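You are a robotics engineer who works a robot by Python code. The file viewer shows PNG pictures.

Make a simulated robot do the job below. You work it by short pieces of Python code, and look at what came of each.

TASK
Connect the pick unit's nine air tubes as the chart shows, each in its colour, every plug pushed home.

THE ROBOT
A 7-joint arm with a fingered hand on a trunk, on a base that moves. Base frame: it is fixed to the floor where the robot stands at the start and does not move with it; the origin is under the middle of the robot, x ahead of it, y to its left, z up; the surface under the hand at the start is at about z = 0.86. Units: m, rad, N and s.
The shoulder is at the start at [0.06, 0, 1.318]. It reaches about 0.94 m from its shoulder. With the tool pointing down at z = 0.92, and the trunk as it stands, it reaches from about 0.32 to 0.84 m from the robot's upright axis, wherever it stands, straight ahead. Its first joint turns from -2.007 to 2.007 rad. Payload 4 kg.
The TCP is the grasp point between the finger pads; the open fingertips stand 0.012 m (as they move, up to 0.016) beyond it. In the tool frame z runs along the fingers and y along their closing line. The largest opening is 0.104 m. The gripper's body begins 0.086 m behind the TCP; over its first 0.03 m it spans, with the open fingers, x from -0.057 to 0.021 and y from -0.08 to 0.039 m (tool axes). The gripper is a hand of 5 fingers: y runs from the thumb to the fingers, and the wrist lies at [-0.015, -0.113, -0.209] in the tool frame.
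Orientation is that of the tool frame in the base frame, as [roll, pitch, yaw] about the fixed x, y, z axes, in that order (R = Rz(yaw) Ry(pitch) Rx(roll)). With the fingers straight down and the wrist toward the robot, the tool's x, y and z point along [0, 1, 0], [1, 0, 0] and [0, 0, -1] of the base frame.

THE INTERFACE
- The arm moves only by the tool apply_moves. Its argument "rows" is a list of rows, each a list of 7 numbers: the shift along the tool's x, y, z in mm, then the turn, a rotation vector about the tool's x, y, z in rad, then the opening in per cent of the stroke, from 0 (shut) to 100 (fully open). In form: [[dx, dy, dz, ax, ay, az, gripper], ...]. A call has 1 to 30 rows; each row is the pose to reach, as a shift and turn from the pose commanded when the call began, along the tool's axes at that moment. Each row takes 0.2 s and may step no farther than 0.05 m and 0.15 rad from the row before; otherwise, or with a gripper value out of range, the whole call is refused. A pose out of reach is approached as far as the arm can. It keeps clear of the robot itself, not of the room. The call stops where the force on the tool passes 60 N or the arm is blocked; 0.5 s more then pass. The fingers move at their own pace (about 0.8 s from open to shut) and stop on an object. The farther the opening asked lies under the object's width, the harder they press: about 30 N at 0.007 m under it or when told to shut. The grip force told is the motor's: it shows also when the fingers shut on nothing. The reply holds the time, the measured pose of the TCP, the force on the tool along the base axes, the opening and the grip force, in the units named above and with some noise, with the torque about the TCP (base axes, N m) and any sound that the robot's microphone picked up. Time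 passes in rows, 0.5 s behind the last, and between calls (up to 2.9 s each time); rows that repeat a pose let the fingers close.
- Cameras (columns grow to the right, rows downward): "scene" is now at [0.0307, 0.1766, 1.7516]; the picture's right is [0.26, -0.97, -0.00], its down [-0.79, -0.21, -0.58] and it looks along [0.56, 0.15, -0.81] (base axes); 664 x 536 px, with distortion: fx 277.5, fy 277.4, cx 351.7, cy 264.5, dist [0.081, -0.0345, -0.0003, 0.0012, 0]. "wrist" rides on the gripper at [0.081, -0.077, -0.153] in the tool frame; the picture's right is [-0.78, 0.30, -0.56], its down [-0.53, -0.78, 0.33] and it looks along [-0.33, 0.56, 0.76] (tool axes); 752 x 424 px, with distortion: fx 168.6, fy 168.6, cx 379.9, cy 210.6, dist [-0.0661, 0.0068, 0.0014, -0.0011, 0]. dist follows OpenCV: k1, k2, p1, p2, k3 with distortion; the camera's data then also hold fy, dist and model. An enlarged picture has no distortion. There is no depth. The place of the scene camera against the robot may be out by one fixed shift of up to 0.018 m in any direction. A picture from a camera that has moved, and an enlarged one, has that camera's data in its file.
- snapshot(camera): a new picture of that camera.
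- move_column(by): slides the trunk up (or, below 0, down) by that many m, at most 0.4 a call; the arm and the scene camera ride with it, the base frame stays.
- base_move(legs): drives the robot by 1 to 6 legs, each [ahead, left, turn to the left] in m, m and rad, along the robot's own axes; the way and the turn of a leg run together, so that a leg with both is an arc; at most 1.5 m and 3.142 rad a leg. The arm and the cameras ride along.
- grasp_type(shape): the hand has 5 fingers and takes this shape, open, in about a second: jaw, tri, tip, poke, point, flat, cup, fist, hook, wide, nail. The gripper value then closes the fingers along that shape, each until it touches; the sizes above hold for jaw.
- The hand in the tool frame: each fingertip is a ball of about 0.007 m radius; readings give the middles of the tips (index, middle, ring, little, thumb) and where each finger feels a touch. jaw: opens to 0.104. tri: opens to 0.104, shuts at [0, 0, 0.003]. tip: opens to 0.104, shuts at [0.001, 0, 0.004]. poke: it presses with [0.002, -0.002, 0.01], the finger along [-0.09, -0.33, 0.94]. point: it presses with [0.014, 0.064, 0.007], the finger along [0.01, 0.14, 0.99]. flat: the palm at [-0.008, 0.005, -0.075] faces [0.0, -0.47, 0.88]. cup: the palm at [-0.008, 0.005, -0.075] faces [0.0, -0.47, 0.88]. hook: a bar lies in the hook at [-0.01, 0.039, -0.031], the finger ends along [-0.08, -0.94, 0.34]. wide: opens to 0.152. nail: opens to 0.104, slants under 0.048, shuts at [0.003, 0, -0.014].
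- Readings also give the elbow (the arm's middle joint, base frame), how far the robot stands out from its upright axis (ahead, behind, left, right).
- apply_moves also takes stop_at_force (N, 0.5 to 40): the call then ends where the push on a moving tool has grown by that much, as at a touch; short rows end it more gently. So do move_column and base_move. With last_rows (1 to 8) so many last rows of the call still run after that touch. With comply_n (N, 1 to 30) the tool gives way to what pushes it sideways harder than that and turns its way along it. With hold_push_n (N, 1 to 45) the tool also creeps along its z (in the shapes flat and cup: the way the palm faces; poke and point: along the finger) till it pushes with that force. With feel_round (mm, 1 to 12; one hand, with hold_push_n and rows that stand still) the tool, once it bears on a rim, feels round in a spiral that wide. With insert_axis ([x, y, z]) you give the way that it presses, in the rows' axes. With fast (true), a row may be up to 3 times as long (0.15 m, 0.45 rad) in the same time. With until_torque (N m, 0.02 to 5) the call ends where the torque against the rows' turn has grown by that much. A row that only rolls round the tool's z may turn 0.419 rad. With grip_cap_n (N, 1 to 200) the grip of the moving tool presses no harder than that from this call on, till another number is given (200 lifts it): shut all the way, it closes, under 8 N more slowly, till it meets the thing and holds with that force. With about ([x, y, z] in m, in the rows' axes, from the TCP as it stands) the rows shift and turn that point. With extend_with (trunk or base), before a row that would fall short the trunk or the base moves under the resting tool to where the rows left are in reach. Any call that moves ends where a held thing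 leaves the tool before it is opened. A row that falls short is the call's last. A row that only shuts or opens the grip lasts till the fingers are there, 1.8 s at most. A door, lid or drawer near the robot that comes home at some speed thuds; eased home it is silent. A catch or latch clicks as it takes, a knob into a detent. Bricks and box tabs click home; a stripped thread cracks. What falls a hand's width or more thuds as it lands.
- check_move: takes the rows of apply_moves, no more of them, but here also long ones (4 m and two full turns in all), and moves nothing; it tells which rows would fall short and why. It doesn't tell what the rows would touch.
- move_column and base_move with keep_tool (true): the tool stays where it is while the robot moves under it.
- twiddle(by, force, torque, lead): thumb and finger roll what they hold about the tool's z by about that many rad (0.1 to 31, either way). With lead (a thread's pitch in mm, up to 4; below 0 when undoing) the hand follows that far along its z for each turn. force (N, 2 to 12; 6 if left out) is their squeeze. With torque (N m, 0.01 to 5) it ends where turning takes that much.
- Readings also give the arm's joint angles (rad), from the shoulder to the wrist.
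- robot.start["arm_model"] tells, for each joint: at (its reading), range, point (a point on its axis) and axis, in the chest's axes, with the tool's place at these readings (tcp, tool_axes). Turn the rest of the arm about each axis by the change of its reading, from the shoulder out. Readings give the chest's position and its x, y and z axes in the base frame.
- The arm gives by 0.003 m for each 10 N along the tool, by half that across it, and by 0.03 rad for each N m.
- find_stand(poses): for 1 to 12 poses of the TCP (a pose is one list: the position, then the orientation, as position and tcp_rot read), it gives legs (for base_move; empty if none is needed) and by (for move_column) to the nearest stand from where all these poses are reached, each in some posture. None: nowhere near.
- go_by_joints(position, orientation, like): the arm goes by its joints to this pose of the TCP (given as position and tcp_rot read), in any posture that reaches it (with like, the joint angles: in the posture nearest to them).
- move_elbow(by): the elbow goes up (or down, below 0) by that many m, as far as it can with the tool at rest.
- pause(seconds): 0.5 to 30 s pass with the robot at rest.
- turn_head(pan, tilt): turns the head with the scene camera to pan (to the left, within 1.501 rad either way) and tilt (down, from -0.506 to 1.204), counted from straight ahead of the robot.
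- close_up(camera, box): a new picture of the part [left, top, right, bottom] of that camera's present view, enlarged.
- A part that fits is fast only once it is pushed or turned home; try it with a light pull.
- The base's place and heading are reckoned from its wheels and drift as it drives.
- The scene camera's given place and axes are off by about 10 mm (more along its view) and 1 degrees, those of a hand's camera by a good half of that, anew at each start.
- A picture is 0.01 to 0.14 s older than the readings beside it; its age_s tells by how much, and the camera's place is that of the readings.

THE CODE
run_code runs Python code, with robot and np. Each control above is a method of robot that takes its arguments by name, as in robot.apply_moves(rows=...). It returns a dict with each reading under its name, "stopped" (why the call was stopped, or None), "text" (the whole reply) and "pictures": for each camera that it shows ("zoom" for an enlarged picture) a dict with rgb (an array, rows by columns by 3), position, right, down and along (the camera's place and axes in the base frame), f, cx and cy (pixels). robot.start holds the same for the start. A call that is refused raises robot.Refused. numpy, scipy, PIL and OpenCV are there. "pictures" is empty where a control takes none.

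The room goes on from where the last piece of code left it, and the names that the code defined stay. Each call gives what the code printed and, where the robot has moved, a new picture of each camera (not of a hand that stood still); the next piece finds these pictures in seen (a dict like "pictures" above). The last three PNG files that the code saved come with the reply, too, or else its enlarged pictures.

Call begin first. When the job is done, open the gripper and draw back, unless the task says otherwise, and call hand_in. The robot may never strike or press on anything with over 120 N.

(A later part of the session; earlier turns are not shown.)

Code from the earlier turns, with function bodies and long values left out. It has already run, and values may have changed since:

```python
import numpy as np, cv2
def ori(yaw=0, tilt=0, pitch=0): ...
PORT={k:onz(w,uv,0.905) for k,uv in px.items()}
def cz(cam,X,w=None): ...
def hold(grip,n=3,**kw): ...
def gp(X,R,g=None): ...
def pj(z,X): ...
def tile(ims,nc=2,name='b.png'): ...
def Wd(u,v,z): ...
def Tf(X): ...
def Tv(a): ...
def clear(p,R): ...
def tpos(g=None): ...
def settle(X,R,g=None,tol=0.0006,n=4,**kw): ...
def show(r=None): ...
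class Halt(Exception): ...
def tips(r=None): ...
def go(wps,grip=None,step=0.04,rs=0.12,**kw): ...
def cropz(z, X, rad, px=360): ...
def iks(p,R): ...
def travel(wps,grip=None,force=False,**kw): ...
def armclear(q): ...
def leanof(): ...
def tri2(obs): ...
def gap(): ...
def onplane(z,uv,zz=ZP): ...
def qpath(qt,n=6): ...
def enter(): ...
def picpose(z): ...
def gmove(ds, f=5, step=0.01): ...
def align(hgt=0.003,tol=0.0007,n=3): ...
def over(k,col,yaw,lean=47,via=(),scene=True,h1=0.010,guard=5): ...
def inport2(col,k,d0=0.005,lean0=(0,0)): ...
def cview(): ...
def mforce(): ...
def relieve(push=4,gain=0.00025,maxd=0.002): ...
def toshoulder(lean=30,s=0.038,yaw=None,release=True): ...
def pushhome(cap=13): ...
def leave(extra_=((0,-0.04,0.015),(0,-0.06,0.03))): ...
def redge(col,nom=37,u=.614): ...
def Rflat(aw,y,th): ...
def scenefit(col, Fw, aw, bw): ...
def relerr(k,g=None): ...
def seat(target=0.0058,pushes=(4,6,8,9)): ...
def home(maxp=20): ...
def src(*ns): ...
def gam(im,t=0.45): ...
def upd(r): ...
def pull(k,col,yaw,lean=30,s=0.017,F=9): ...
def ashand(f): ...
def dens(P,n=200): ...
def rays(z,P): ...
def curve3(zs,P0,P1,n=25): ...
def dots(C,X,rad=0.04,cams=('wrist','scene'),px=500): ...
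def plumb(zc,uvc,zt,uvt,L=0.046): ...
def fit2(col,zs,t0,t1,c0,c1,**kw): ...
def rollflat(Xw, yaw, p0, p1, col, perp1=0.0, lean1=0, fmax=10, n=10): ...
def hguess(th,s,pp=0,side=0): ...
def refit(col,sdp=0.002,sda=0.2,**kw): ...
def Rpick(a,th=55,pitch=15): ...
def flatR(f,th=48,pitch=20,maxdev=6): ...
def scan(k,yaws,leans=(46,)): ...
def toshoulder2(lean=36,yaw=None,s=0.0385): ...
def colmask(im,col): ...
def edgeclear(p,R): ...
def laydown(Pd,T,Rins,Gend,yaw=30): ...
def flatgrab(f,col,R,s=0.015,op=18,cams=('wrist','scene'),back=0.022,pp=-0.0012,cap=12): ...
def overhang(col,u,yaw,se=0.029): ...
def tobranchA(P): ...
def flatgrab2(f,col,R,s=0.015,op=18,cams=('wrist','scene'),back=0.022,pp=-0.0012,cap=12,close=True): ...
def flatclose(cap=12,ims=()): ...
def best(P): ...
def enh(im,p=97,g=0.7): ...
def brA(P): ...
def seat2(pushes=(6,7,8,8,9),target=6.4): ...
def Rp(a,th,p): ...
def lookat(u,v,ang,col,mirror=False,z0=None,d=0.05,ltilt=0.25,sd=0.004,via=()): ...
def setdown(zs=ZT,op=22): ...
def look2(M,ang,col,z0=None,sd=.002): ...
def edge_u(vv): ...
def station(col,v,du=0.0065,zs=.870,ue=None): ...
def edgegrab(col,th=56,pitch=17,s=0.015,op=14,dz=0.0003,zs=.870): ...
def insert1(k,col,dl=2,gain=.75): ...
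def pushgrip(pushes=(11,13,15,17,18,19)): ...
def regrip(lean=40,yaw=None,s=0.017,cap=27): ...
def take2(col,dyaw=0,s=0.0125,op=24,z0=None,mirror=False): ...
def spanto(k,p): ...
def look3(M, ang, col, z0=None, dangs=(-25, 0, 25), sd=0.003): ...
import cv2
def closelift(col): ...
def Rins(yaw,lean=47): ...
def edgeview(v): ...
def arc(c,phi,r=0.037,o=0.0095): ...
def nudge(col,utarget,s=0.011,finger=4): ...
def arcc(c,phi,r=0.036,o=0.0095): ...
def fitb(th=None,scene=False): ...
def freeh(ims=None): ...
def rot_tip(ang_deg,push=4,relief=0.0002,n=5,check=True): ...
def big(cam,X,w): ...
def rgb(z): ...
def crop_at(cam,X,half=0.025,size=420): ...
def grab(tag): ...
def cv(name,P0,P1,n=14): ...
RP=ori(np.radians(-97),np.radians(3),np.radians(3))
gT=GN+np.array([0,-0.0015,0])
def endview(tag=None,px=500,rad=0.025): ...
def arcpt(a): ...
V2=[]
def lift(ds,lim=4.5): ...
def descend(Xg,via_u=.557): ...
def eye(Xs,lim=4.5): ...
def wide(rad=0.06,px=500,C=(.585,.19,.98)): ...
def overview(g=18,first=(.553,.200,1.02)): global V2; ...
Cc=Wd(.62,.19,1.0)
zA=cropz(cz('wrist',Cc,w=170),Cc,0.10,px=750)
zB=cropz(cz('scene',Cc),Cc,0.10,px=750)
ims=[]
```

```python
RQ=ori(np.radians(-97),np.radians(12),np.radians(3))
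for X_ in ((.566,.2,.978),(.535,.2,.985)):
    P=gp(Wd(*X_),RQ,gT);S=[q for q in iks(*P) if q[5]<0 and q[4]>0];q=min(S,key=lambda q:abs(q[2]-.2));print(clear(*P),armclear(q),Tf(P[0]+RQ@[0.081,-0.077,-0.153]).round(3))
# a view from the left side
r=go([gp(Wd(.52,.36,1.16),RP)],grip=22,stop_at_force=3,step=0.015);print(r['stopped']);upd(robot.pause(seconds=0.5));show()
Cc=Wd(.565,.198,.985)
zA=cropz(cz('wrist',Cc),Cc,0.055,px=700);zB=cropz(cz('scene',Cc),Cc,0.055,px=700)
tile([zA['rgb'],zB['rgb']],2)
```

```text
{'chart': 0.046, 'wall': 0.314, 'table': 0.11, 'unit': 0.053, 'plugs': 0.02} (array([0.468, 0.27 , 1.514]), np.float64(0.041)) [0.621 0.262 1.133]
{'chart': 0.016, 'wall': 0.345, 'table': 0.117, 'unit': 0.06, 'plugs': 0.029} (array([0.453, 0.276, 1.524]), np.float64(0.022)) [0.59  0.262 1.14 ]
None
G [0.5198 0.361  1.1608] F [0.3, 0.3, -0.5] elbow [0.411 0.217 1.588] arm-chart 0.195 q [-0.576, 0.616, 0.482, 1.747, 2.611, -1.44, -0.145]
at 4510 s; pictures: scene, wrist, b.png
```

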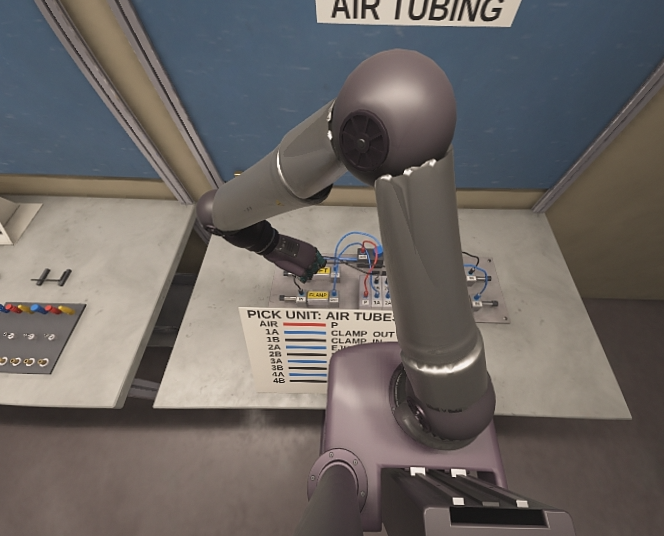

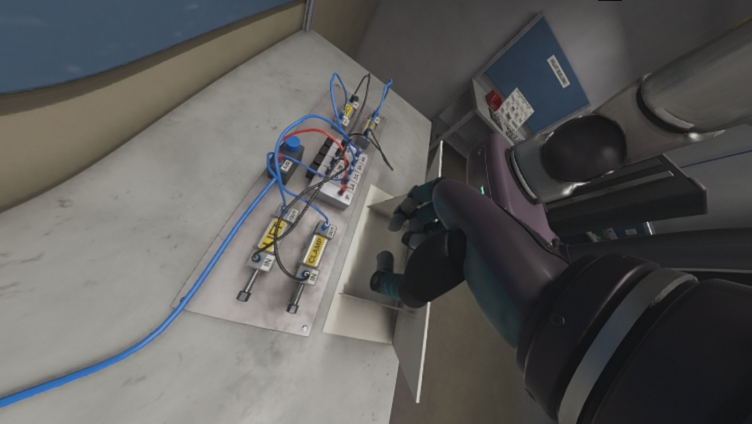

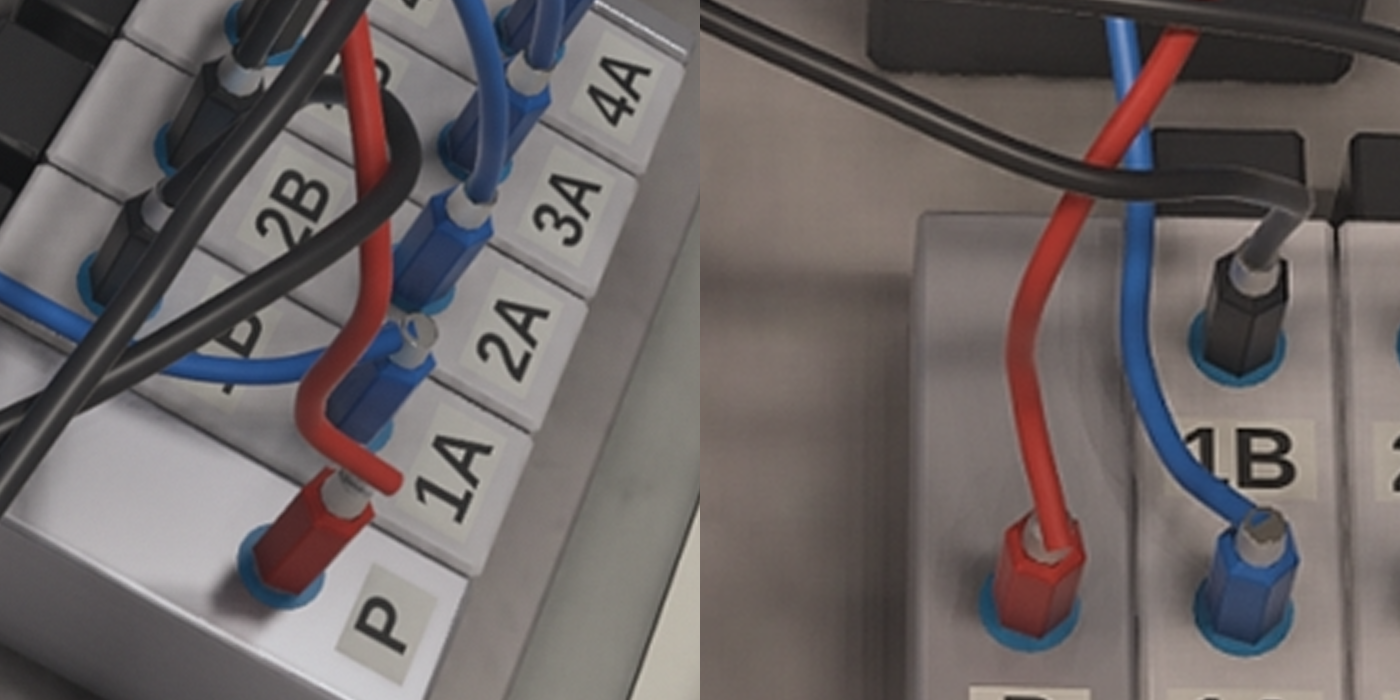

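```python
Xr,D=curve3([zA,zB],[(397,482),(355,458),(318,432),(310,400),(335,360),(368,325),(377,270),(374,180),(365,90),(350,15)],[(361,552),(345,490),(328,425),(319,360),(328,295),(355,235),(385,180),(430,115),(480,35)],n=18)
s=np.r_[0,np.cumsum(np.linalg.norm(np.diff(Xr,axis=0),axis=1))]
print(np.c_[Xr.round(4),(D*1000).round(1),(s*1000).round(0)])
print('ring P',Tf(tri2([(zA,(278,565)),(zB,(330,605))])).round(4),Tf(PORT['P']).round(4),'collar',Tf(tri2([(zA,(355,486)),(zB,(348,535))])).round(4))
Xb,D=curve3([zA,zB],[(330,85),(390,105),(407,160),(385,205),(300,265),(200,325),(110,375)],[(600,210),(575,192),(500,183),(420,185),(340,170),(200,105),(60,30)],n=9)
print(np.c_[Xb.round(4),(D*1000).round(1)])
```

```text
[[  0.5445   0.1943   0.9529   0.2      0.    ]
 [  0.5501   0.196    0.9561   0.       7.    ]
 [  0.5559   0.1978   0.958    0.      13.    ]
 [  0.5615   0.2      0.9631   0.      21.    ]
 [  0.5659   0.202    0.9729   0.      32.    ]
 [  0.567    0.2027   0.9826   0.1     42.    ]
 [  0.5663   0.2029   0.9916   0.      51.    ]
 [  0.5658   0.2027   0.9993   0.      58.    ]
 [  0.5672   0.2018   1.0055   0.1     65.    ]
 [  0.5698   0.2      1.0104   0.1     71.    ]
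 [  0.5723   0.1981   1.0145   0.      76.    ]
 [  0.5748   0.1962   1.0184   0.      81.    ]
 [  0.5774   0.1942   1.0219   0.      86.    ]
 [  0.5801   0.1918   1.025    0.1     90.    ]
 [  0.5828   0.1894   1.0278   0.1     95.    ]
 [  0.5856   0.1869   1.0304   0.1     99.    ]
 [  0.5885   0.1846   1.033    0.1    104.    ]
 [  0.5915   0.1825   1.0354   0.1    108.    ]]
ring P [0.552  0.1969 0.9137] [0.551  0.1977 0.9155] collar [0.5499 0.1959 0.9477]
[[0.5876 0.1593 0.9927 0.    ]
 [0.5793 0.1762 1.0155 0.    ]
 [0.5738 0.1921 1.0246 0.    ]
 [0.5751 0.2074 1.0296 0.1   ]
 [0.5794 0.2193 1.0325 0.2   ]
 [0.5843 0.2313 1.0368 0.2   ]
 [0.5886 0.2422 1.0402 0.2   ]
 [0.5929 0.2454 1.0337 1.7   ]
 [0.5978 0.246  1.0234 3.7   ]]
at 4510 s; pictures: none, as the robot has not moved
```

```python
RQ=ori(np.radians(-97),np.radians(8),np.radians(3))
travel([gp(Wd(.548,.25,1.15),RQ,gT),gp(Wd(.546,.203,1.11),RQ,gT)],grip=22,stop_at_force=4,step=0.02)
for X_ in ((.545,.2025,1.04),(.546,.2025,.989)):
    r=go([gp(Wd(*X_),RQ,gT)],grip=22,stop_at_force=3,step=0.008)
    if r['stopped']: show();raise Halt(r['stopped'])
upd(robot.pause(seconds=0.6));show();F0=mforce().copy()
def dotsw(pts,C=(.56,.2,.98),rad=0.04,px=600):
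    C=Wd(*C);zc=cropz(cz('wrist',C,w=200),C,rad,px=px);im=gam(zc['rgb'],0.8).copy()
    for x in pts:
        uv=pj(zc,Wd(*x)[None])[0];cv2.circle(im,(int(uv[0]),int(uv[1])),3,(255,255,0),-1)
    return zc,im
z1,im1=dotsw(list(Xr[:12])+[Tf(PORT['P'])])
r=go([gp(Wd(.557,.2025,.988),RQ,gT)],grip=22,stop_at_force=2.5,step=0.004);print(r['stopped']);upd(robot.pause(seconds=0.6));print(Tv(mforce()-F0).round(2))
z2,im2=dotsw(list(Xr[:12])+[Tf(PORT['P'])])
tile([im1,im2],2)
```

```text
G [0.5467 0.1999 0.9882] F [-0.2, -0.3, 0.7] elbow [0.484 0.228 1.525] arm-chart 0.044 q [-0.468, 0.887, 0.194, 2.07, 2.161, -0.84, 0.117] 
None
[-0.67 -0.06 -0.15]
at 4526 s; pictures: scene, wrist, b.png
```

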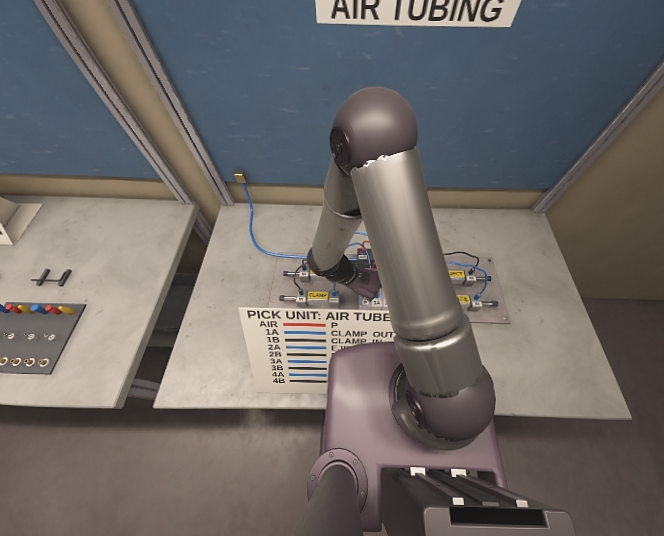

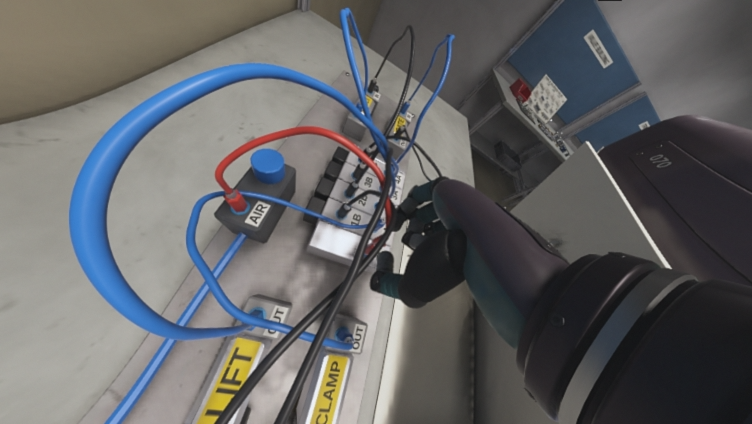

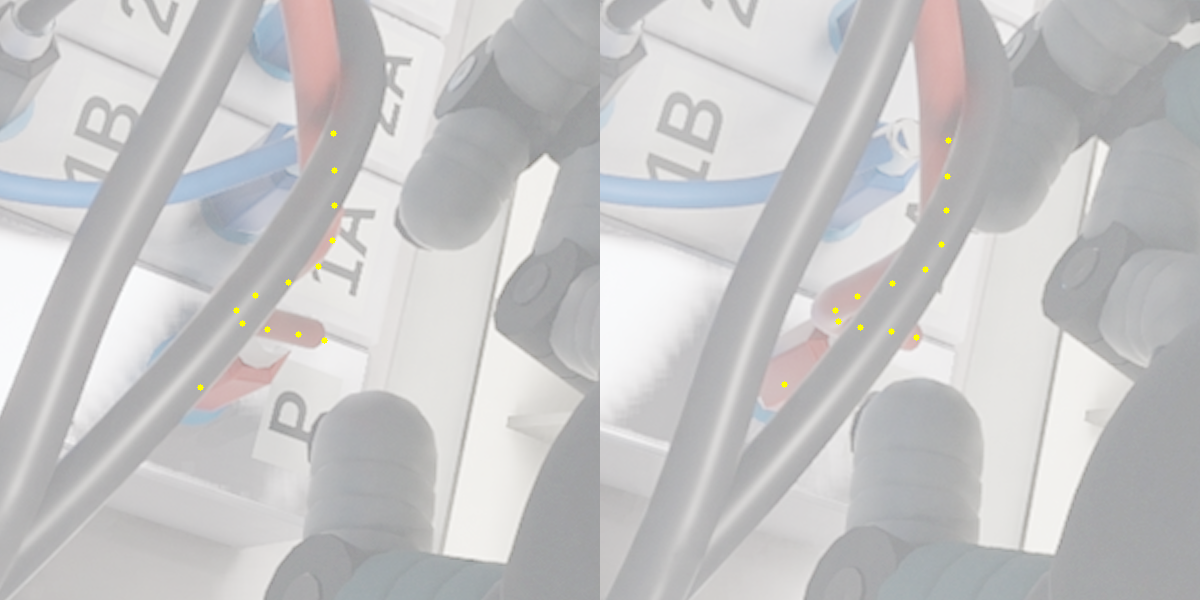

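```python
Xg=Wd(.5665,.2025,.986)
r=go([gp(Xg,RQ,gT)],grip=22,stop_at_force=2.5,step=0.004);print(r['stopped'])
settle(Xg,RQ,g=gT,stop_at_force=2.5,tol=0.0008,n=2);upd(robot.pause(seconds=1));F1=mforce().copy();print(Tf(tpos(gT)).round(4),Tv(F1-F0).round(2))
ims=[dotsw([])[1]]
hold(0,4,grip_cap_n=12);hold(0,3);tips();print(gap(),Tv(mforce()-F0).round(2));ims.append(dotsw([])[1])
tile(ims,2)
```

```text
None
[0.5684 0.2016 0.9857] [ 0.03 -0.01 -0.09]
w 0.0 gf 12.2 F [-0.9, 0.0, -0.5] i [5.3, 4.1, -13.5] t [3.2, -11.1, -14.8] touch None None 
15.399350635659935 [-0.29 -0.08  0.21]
at 4533 s; pictures: scene, wrist, b.png
```

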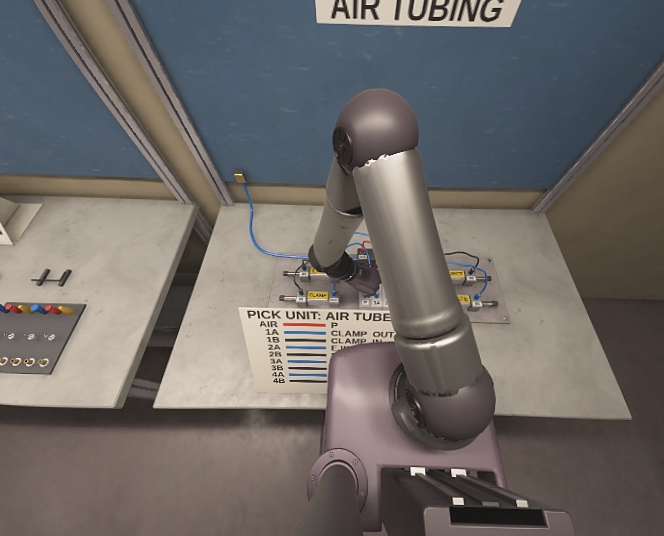

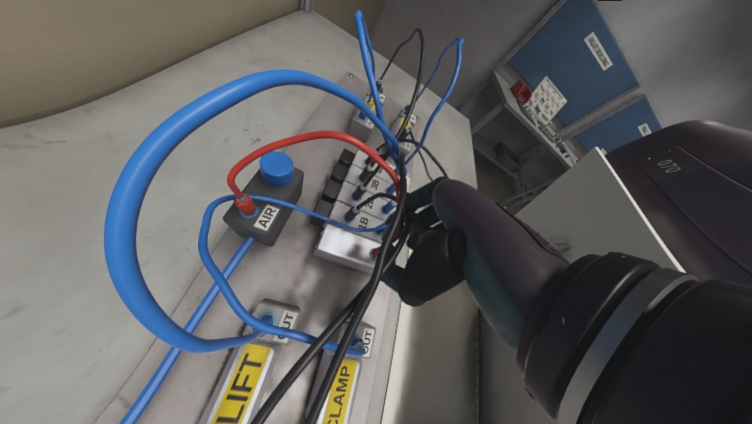

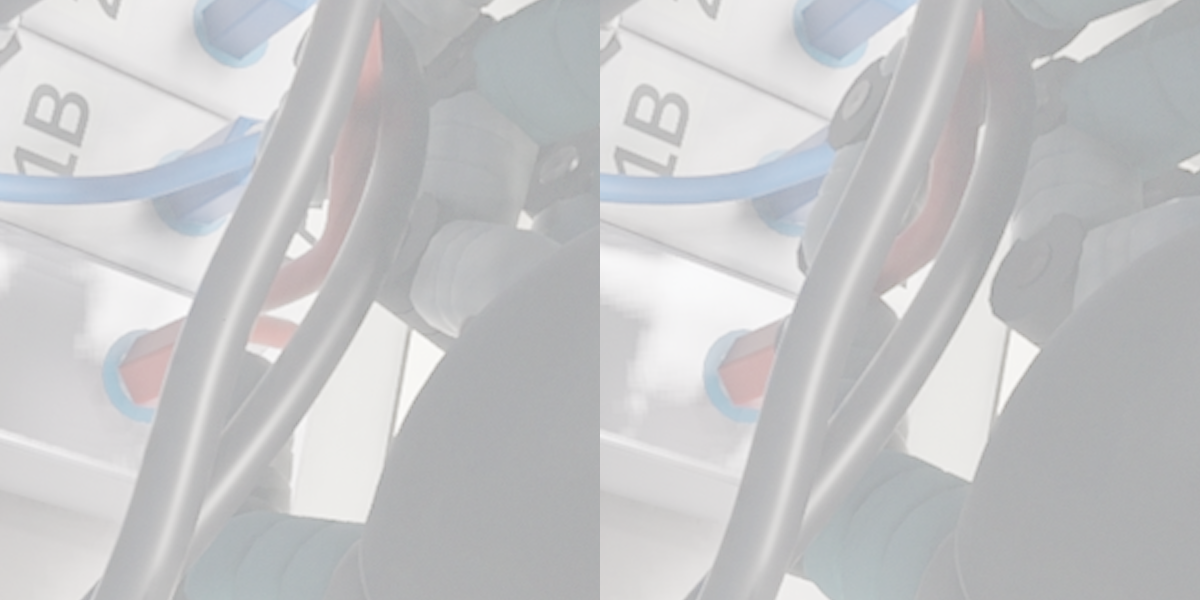

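```python
def pm(X_,view=True,n=4):
    r=go([gp(Wd(*X_),RQ,gT)],grip=0,step=0.0025,stop_at_force=3.5);hold(0,n);f=Tv(mforce()-F0)
    print(np.round(X_,4),'STOP' if r['stopped'] else '',f.round(2),'gap %.1f'%gap(),Tf(tpos(gT)).round(4))
    if view: ims.append(dotsw([],px=450)[1])
    return f,r['stopped']
ims=[]
pm((.561,.201,.989));pm((.554,.199,.990))
for z_ in (.992,.994,.996,.998):
    f,s_=pm((.552,.198,z_),view=False)
    if f[2]<-1.5 or s_: break
ims.append(dotsw([],px=450)[1]);tile(ims,3)
```

```text
[0.561 0.201 0.989]  [0.51 0.26 0.53] gap 15.4 [0.5614 0.2013 0.9882]
[0.554 0.199 0.99 ]  [0.89 0.43 1.31] gap 15.4 [0.5526 0.2005 0.9889]
[0.552 0.198 0.992]  [0.52 0.75 1.33] gap 15.4 [0.5529 0.1976 0.9895]
[0.552 0.198 0.994]  [-0.15 -0.29 -2.05] gap 15.4 [0.5516 0.1994 0.9939]
at 4540 s; pictures: scene, wrist, b.png
```

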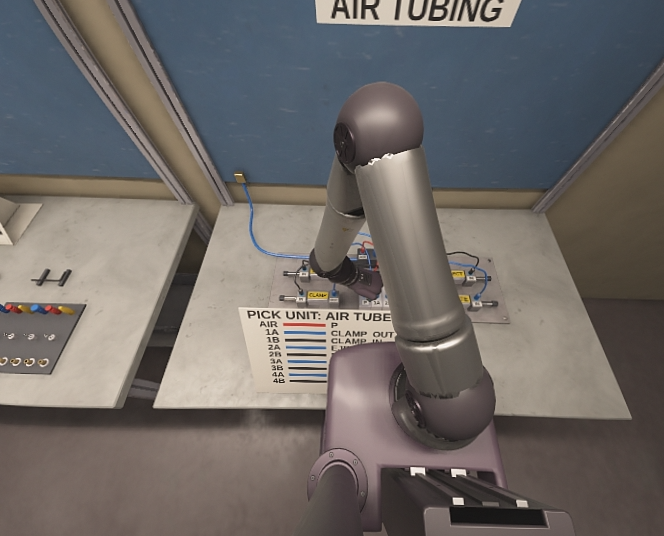

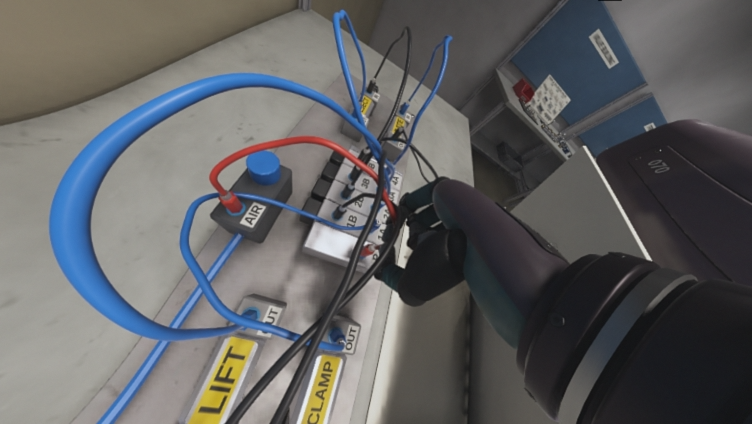

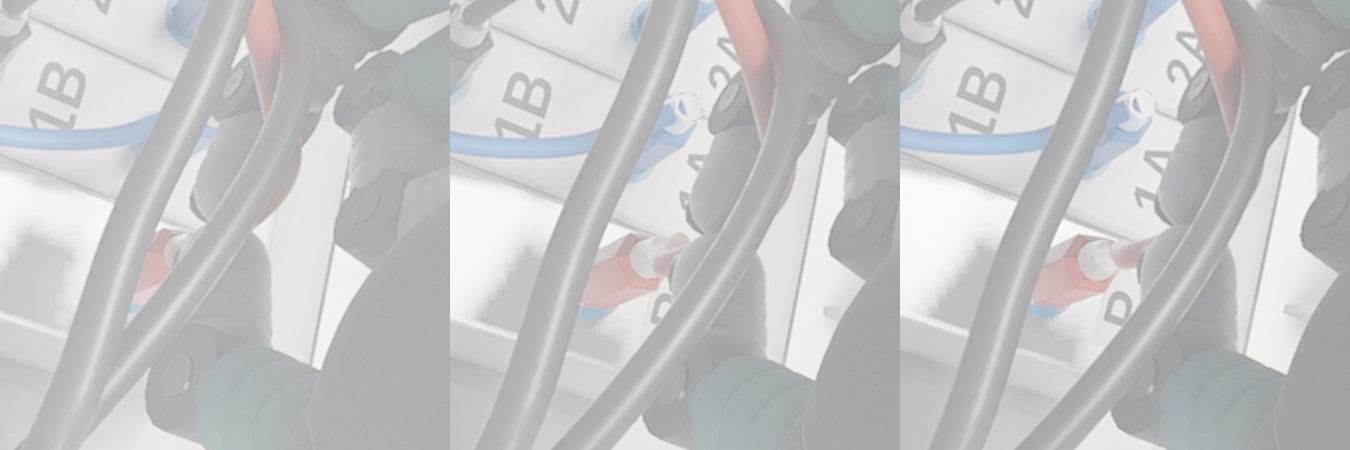

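```python
PV=np.array([.551,.198,.956]);RAD=0.0372
def arcp(e,dv=0,rad=None):
    rad=rad or RAD;return PV+np.array([rad*np.cos(np.radians(e)),dv,rad*np.sin(np.radians(e))])
ims=[]
for e in (102,114,126):
    P=gp(Wd(*arcp(e)),RQ,gT);c=clear(*P)['chart']
    if c<0.018: print('chart',c);break
    f,s_=pm(arcp(e),view=(e==126));print('   tangential %.2f radial %.2f chart %.3f'%(f[0]*np.sin(np.radians(e))-f[2]*np.cos(np.radians(e)),f[0]*np.cos(np.radians(e))+f[2]*np.sin(np.radians(e)),c))
    if s_ or gap()<14: break
upd(robot.pause(seconds=3))
for e in (110,95,85,75):
    f,s_=pm(arcp(e),view=(e in (95,75)),n=6);print('   tangential %.2f radial %.2f'%(f[0]*np.sin(np.radians(e))-f[2]*np.cos(np.radians(e)),f[0]*np.cos(np.radians(e))+f[2]*np.sin(np.radians(e))))
    if s_ or gap()<14: break
tile(ims,3)
```

```text
[0.5433 0.198  0.9924]  [ 0.69 -0.54 -1.32] gap 15.4 [0.5419 0.1993 0.992 ]
   tangential 0.40 radial -1.43 chart 0.035
[0.5359 0.198  0.99  ]  [ 0.9   0.15 -0.83] gap 15.4 [0.5357 0.1978 0.9903]
   tangential 0.48 radial -1.12 chart 0.027
[0.5291 0.198  0.9861]  [ 0.58 -0.09 -0.39] gap 15.4 [0.5289 0.199  0.9855]
   tangential 0.24 radial -0.65 chart 0.020
[0.5383 0.198  0.991 ]  [-0.36  0.38  0.56] gap 15.4 [0.5379 0.1998 0.9895]
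   tangential -0.14 radial 0.65
[0.5478 0.198  0.9931]  [-0.4   0.05 -0.19] gap 15.4 [0.5482 0.199  0.9922]
   tangential -0.42 radial -0.15
[0.5542 0.198  0.9931]  [-0.75 -0.16 -1.15] gap 15.4 [0.5527 0.1993 0.994 ]
   tangential -0.65 radial -1.21
[0.5606 0.198  0.9919]  [-1.53 -0.1  -2.13] gap 15.4 [0.5603 0.1983 0.9925]
   tangential -0.93 radial -2.45
at 4560 s; pictures: scene, wrist, b.png
```

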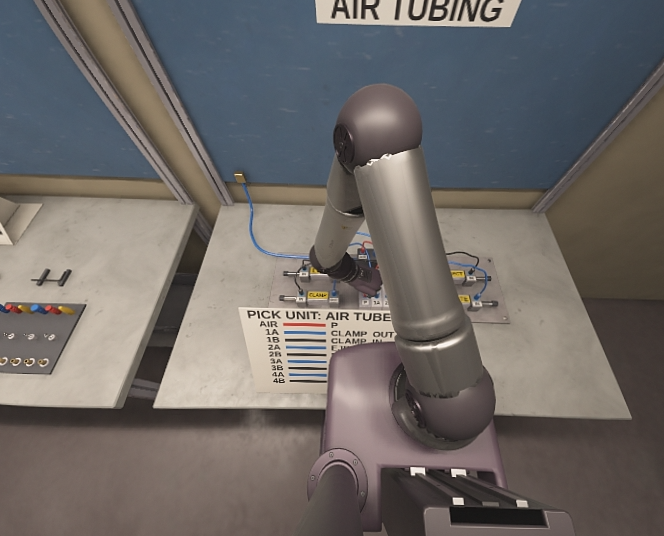

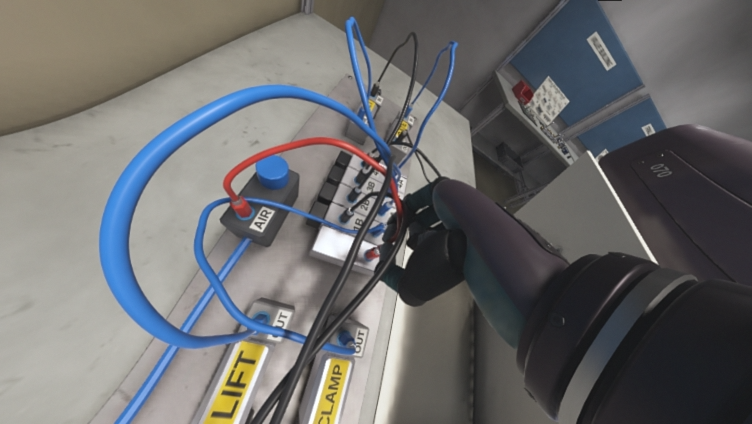

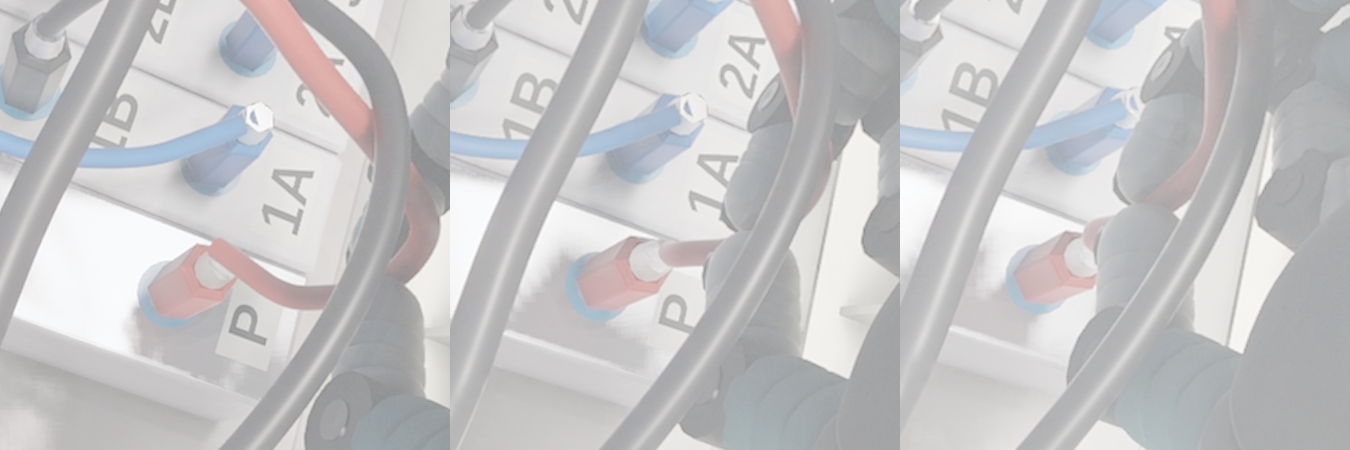

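```python
ims=[]
for e in (88,101):
    f,s_=pm(arcp(e,rad=0.0378),view=False)
f,s_=pm(arcp(93,rad=0.0375),view=True,n=8)
hold(8,5);print(Tv(mforce()-F0).round(2));ims.append(dotsw([],px=450)[1])
hold(22,5);print(Tv(mforce()-F0).round(2));ims.append(dotsw([],px=450)[1])
tile(ims,3)
```

```text
[0.5523 0.198  0.9938]  [-0.16  0.02 -1.48] gap 15.4 [0.5526 0.1995 0.9929]
[0.5438 0.198  0.9931]  [ 0.3  -0.16 -1.72] gap 15.4 [0.5433 0.1976 0.9937]
[0.549  0.198  0.9934]  [-0.26  0.03 -1.16] gap 15.4 [0.5499 0.198  0.9925]
[-0.3   0.09 -0.47]
[-0.18  0.06  0.01]
at 4570 s; pictures: scene, wrist, b.png
```

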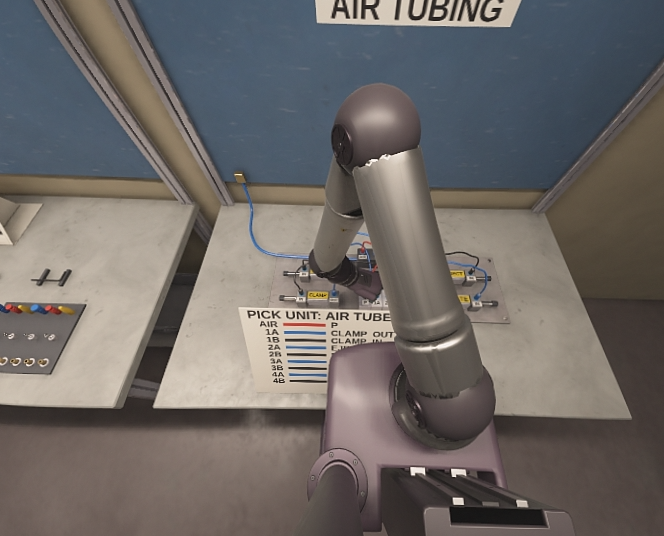

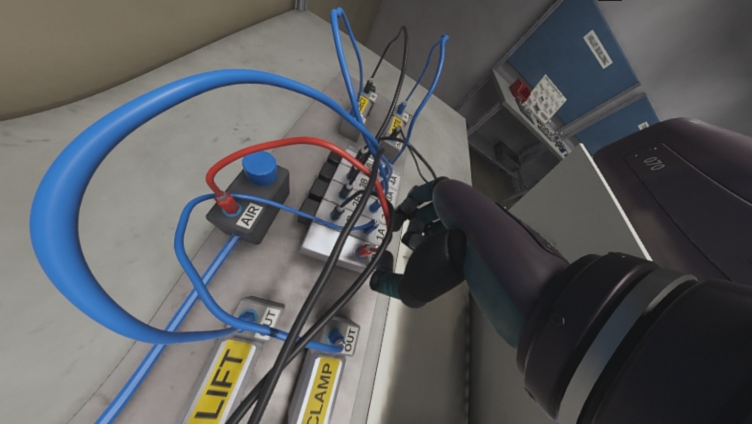

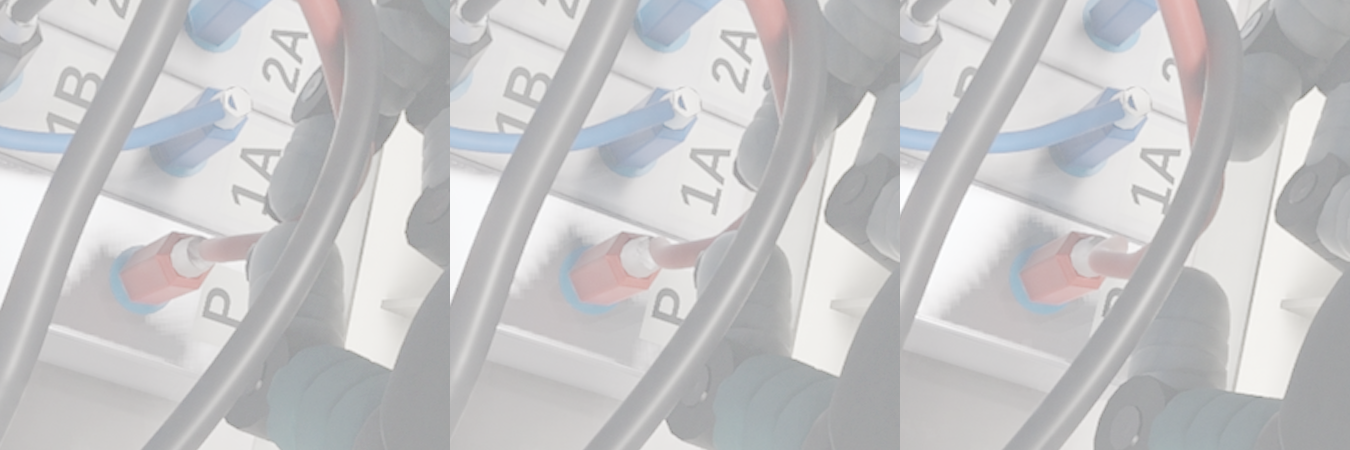

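```python
def backout():
    hold(40,3)
    for X_ in ((.534,.2,.995),(.534,.2,1.05),(.545,.21,1.13)):
        r=go([gp(Wd(*X_),RP,gT)],grip=40,stop_at_force=3,step=0.008)
        if r['stopped']: show();raise Halt(r['stopped'])
    r=go([gp(Wd(.52,.36,1.16),RP)],grip=22,stop_at_force=3,step=0.015);upd(robot.pause(seconds=0.5));show()
    global zA,zB
    Cc=Wd(.56,.198,.98)
    zA=cropz(cz('wrist',Cc),Cc,0.055,px=700);zB=cropz(cz('scene',Cc),Cc,0.055,px=700)
    tile([zA['rgb'],zB['rgb']],2)
print(clear(*gp(Wd(.534,.2,.995),RP,gT)))
backout()
```

```text
{'chart': 0.039, 'wall': 0.32, 'table': 0.127, 'unit': 0.07, 'plugs': 0.039}
G [0.5214 0.359  1.157 ] F [0.7, 0.7, 0.1] elbow [0.416 0.215 1.585] arm-chart 0.191 q [-0.559, 0.627, 0.501, 1.752, 2.595, -1.435, -0.133]
at 4586 s; pictures: scene, wrist, b.png
```

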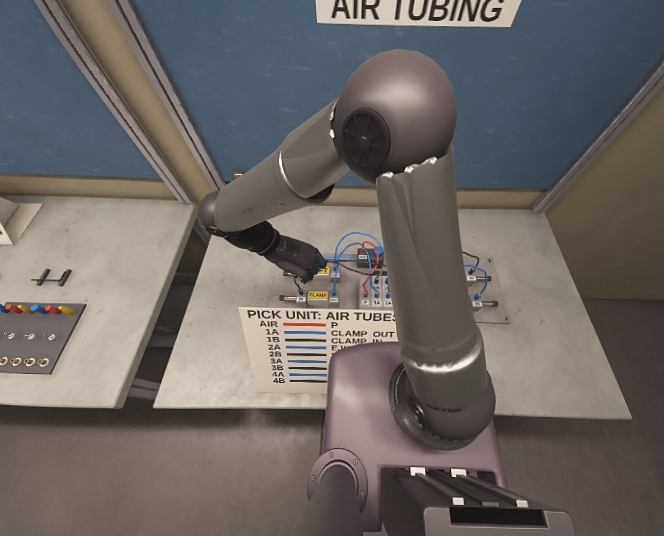

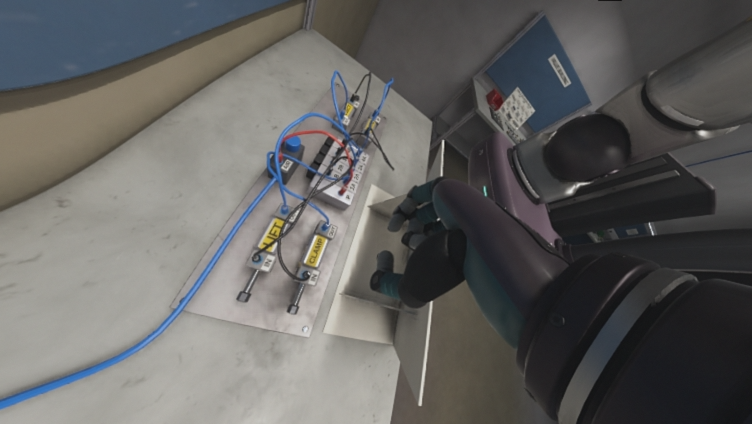

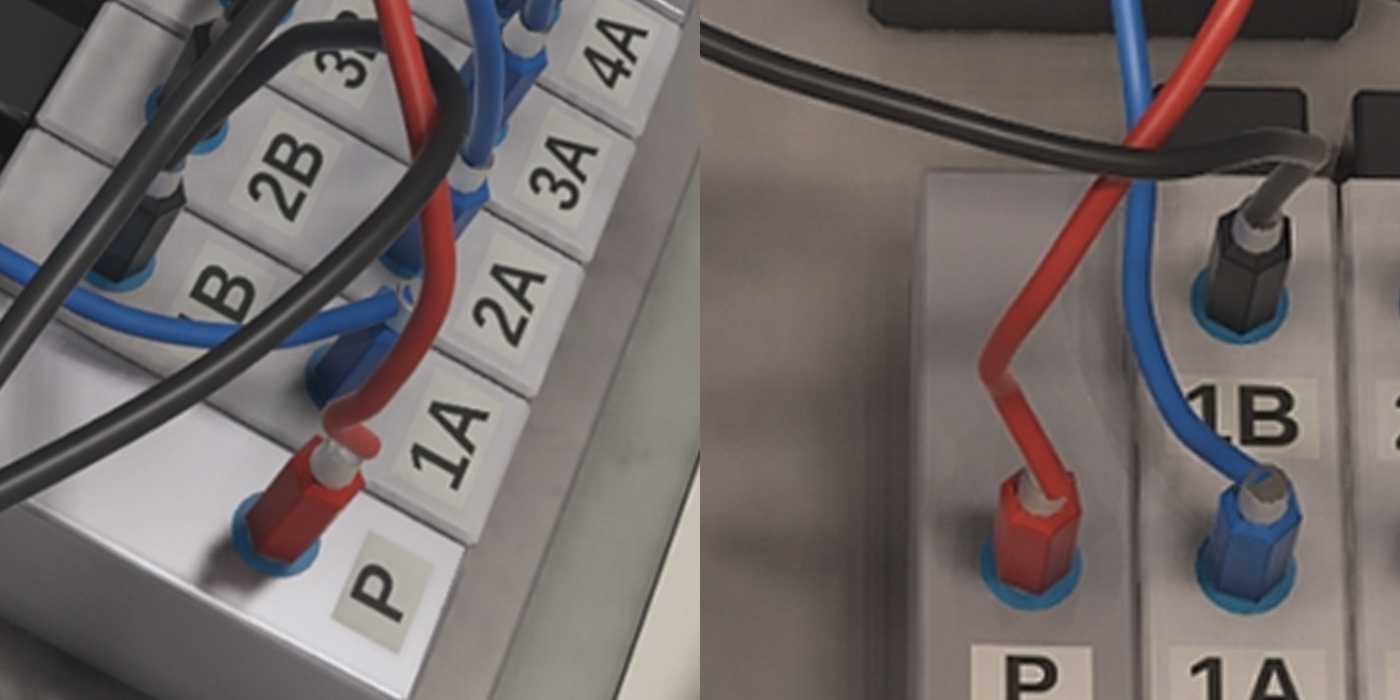

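```python
Xr,D=curve3([zA,zB],[(368,443),(350,432),(338,416),(375,398),(415,350),(440,280),(432,200),(415,120),(395,10)],[(362,497),(330,440),(297,380),(300,345),(345,270),(400,195),(460,110),(540,5)],n=16)
s=np.r_[0,np.cumsum(np.linalg.norm(np.diff(Xr,axis=0),axis=1))]
print(np.c_[Xr.round(4),(D*1000).round(1),(s*1000).round(0)])
print('ring P',Tf(tri2([(zA,(276,535)),(zB,(330,568))])).round(4))
travel([gp(Wd(.54,.25,1.15),RQ,gT),gp(Wd(.538,.203,1.11),RQ,gT)],grip=24,stop_at_force=4,step=0.02)
for X_ in ((.538,.2025,1.04),(.539,.2025,.989)):
    r=go([gp(Wd(*X_),RQ,gT)],grip=24,stop_at_force=3,step=0.008)
    if r['stopped']: show();raise Halt(r['stopped'])
upd(robot.pause(seconds=1));show();F0=mforce().copy()
z1,im1=dotsw(list(Xr[:13])+[Tf(PORT['P'])],px=700);tile([im1],1)
```

```text
[[  0.5473   0.1946   0.9539   0.1      0.    ]
 [  0.5553   0.2048   0.9709   0.1     21.    ]
 [  0.5556   0.2064   0.9798   0.      30.    ]
 [  0.553    0.2069   0.9891   0.      40.    ]
 [  0.5533   0.2066   0.9972   0.      48.    ]
 [  0.5543   0.2053   1.0038   0.      55.    ]
 [  0.5554   0.2034   1.0094   0.      61.    ]
 [  0.5572   0.201    1.0136   0.1     66.    ]
 [  0.5599   0.1984   1.0167   0.1     71.    ]
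 [  0.5631   0.1957   1.0193   0.      76.    ]
 [  0.5663   0.193    1.0217   0.      81.    ]
 [  0.5694   0.1905   1.0241   0.1     85.    ]
 [  0.5725   0.188    1.0265   0.1     90.    ]
 [  0.5756   0.1854   1.029    0.1     95.    ]
 [  0.5787   0.1828   1.0315   0.1    100.    ]
 [  0.5817   0.1802   1.0341   0.1    104.    ]]
ring P [0.5499 0.1972 0.9168]
G [0.539  0.1995 0.9896] F [0.9, 0.3, 0.7] elbow [0.484 0.226 1.525] arm-chart 0.039 q [-0.459, 0.885, 0.216, 2.087, 2.143, -0.841, 0.154]
at 4601 s; pictures: scene, wrist, b.png
```

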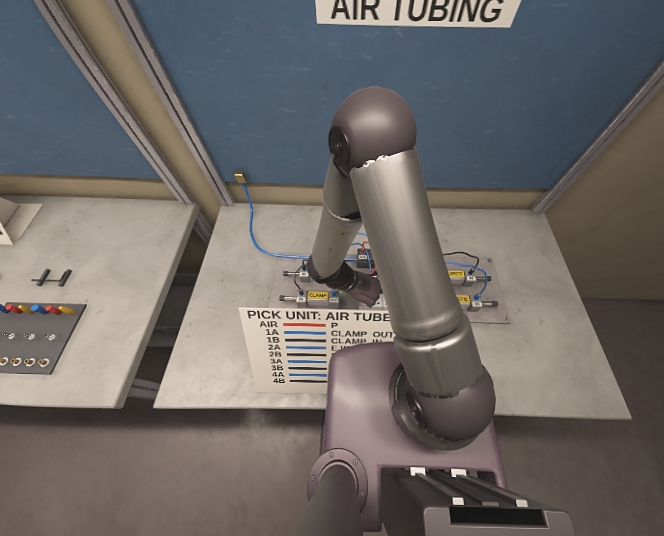

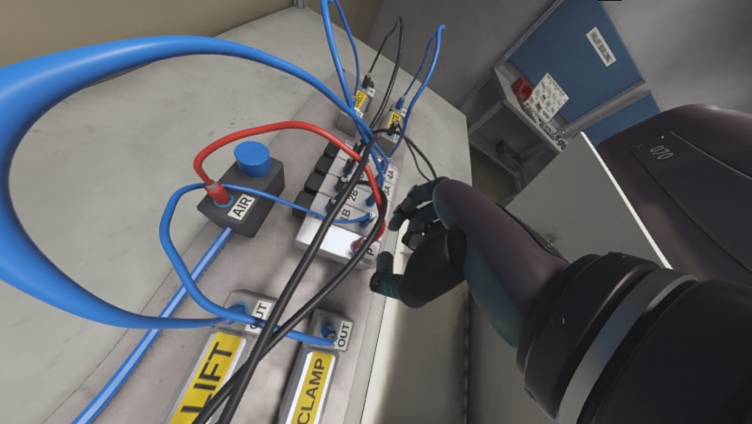

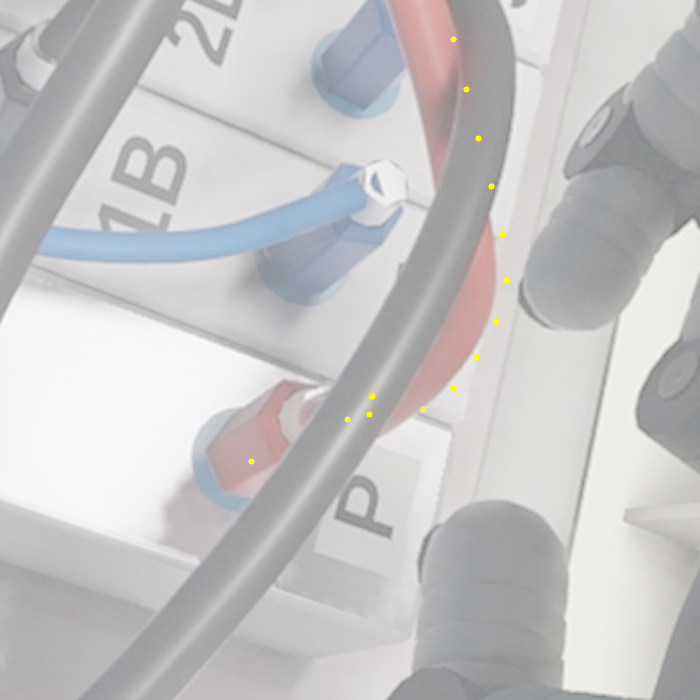

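```python
Xg=Wd(.556,.2055,.987)
r=go([gp(Xg,RQ,gT)],grip=24,stop_at_force=2.5,step=0.004);print(r['stopped'])
settle(Xg,RQ,g=gT,stop_at_force=2.5,tol=0.0008,n=2);upd(robot.pause(seconds=1));print(Tf(tpos(gT)).round(4),Tv(mforce()-F0).round(2))
ims=[dotsw([],px=450)[1]]
hold(0,4,grip_cap_n=12);hold(0,3);tips();print(gap(),Tv(mforce()-F0).round(2));ims.append(dotsw([],px=450)[1])
if gap()>14.5:
    pm((.553,.201,.989),view=False)
    for z_ in (.990,.992,.994,.996):
        f,s_=pm((.551,.198,z_),view=False)
        if f[2]<-1.2 or s_: break
    ims.append(dotsw([],px=450)[1])
tile(ims,3)
```

```text
None
[0.5565 0.2058 0.9866] [ 0.14 -0.06 -0.43]
w 0.0002 gf 12.3 F [0.7, 0.6, 0.3] i [4.7, 5.3, -12.7] t [2.4, -11.1, -14.8] touch None None 
16.693112352104983 [-0.44 -0.54 -0.12]
[0.553 0.201 0.989]  [ 0.09 -0.2   0.12] gap 16.7 [0.5531 0.2008 0.9883]
[0.551 0.198 0.99 ]  [-0.61  0.24 -1.27] gap 16.7 [0.5506 0.1982 0.9897]
at 4611 s; pictures: scene, wrist, b.png
```

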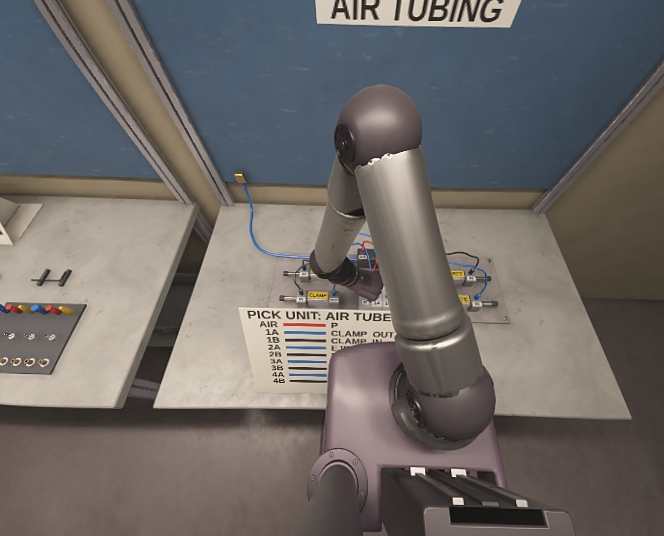

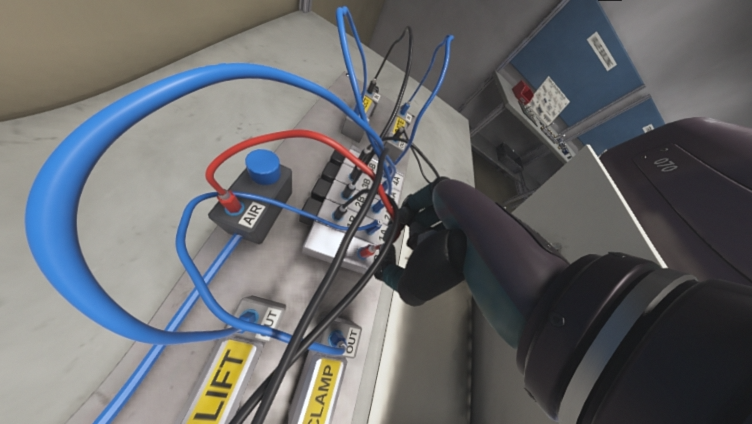

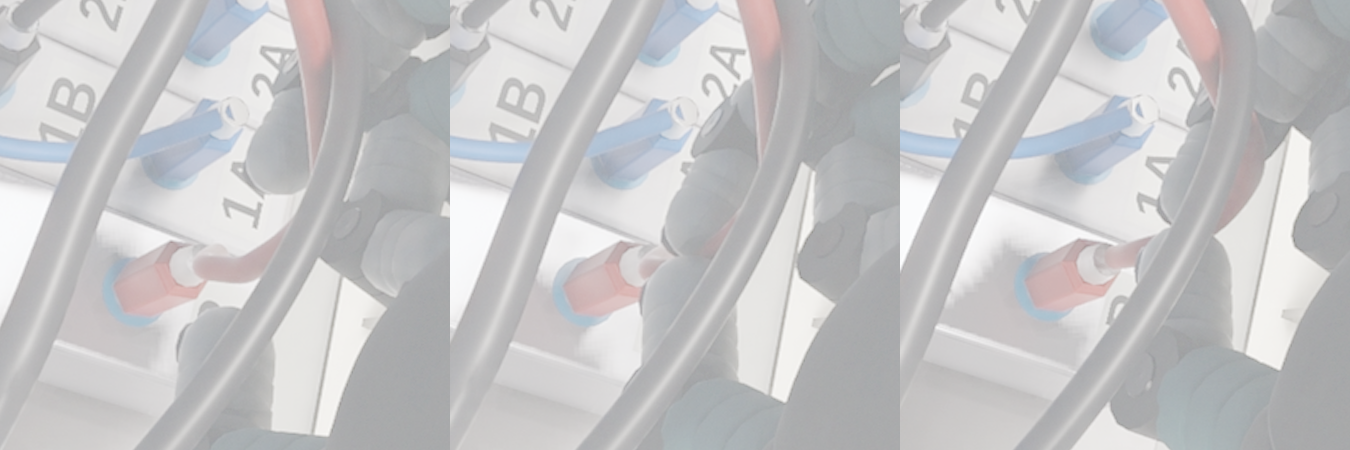

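```python
ims=[dotsw([],px=450)[1]]
r=upd(robot.twiddle(by=2.6,force=8,torque=0.06));print(r['text'][:700])
upd(robot.pause(seconds=1));tips();print(Tv(mforce()-F0).round(2),Tf(tpos(gT)).round(4))
ims.append(dotsw([],px=450)[1]);ims.append(wide(rad=0.08,px=450,C=(.6,.19,1.0)))
tile(ims,3)
```

```text
time_s: 4611.4
position: [0.3686, 0.4549, 0.976]
tcp_rot: [-3.091, -0.139, 0.432]
force: [-0.6, 0.4, -1.6]
wrist_torque: [-0.03, 0.0, -0.01]
gripper_width: 0.0002
grip_force: 12.4
shape: nail
fingertips: [[0.0047, 0.0053, -0.0127], [-0.0078, -0.0032, -0.0588], [-0.0252, -0.0038, -0.0659], [-0.0368, -0.0059, -0.0702], [0.0024, -0.0111, -0.0148]]
joint angles: [-0.433, 0.885, 0.213, 2.066, 2.135, -0.85, 0.112]
elbow: [0.3048, 0.4426, 1.5248]
trunk travel left (down, up): [-0.883, 0.107]
robot x, y, heading: [0.1037, 0.1851, 0.544]
stands out: [0.388, 0.276, 0.276, 0.276]
chest position: [0.1017, 0.1862, 1.3035]
chest axes: [[0.8554, 0.518, -0.0014], [-0.518, 0.8554, -0.0014], [0.0004, 0.0019, 
w 0.0002 gf 12.1 F [-0.4, 0.0, -1.0] i [4.7, 5.3, -12.7] t [2.4, -11.1, -14.8] touch None None 
[-0.17  0.5  -1.39] [0.5506 0.1982 0.9897]
at 4612 s; pictures: scene, wrist, b.png
```

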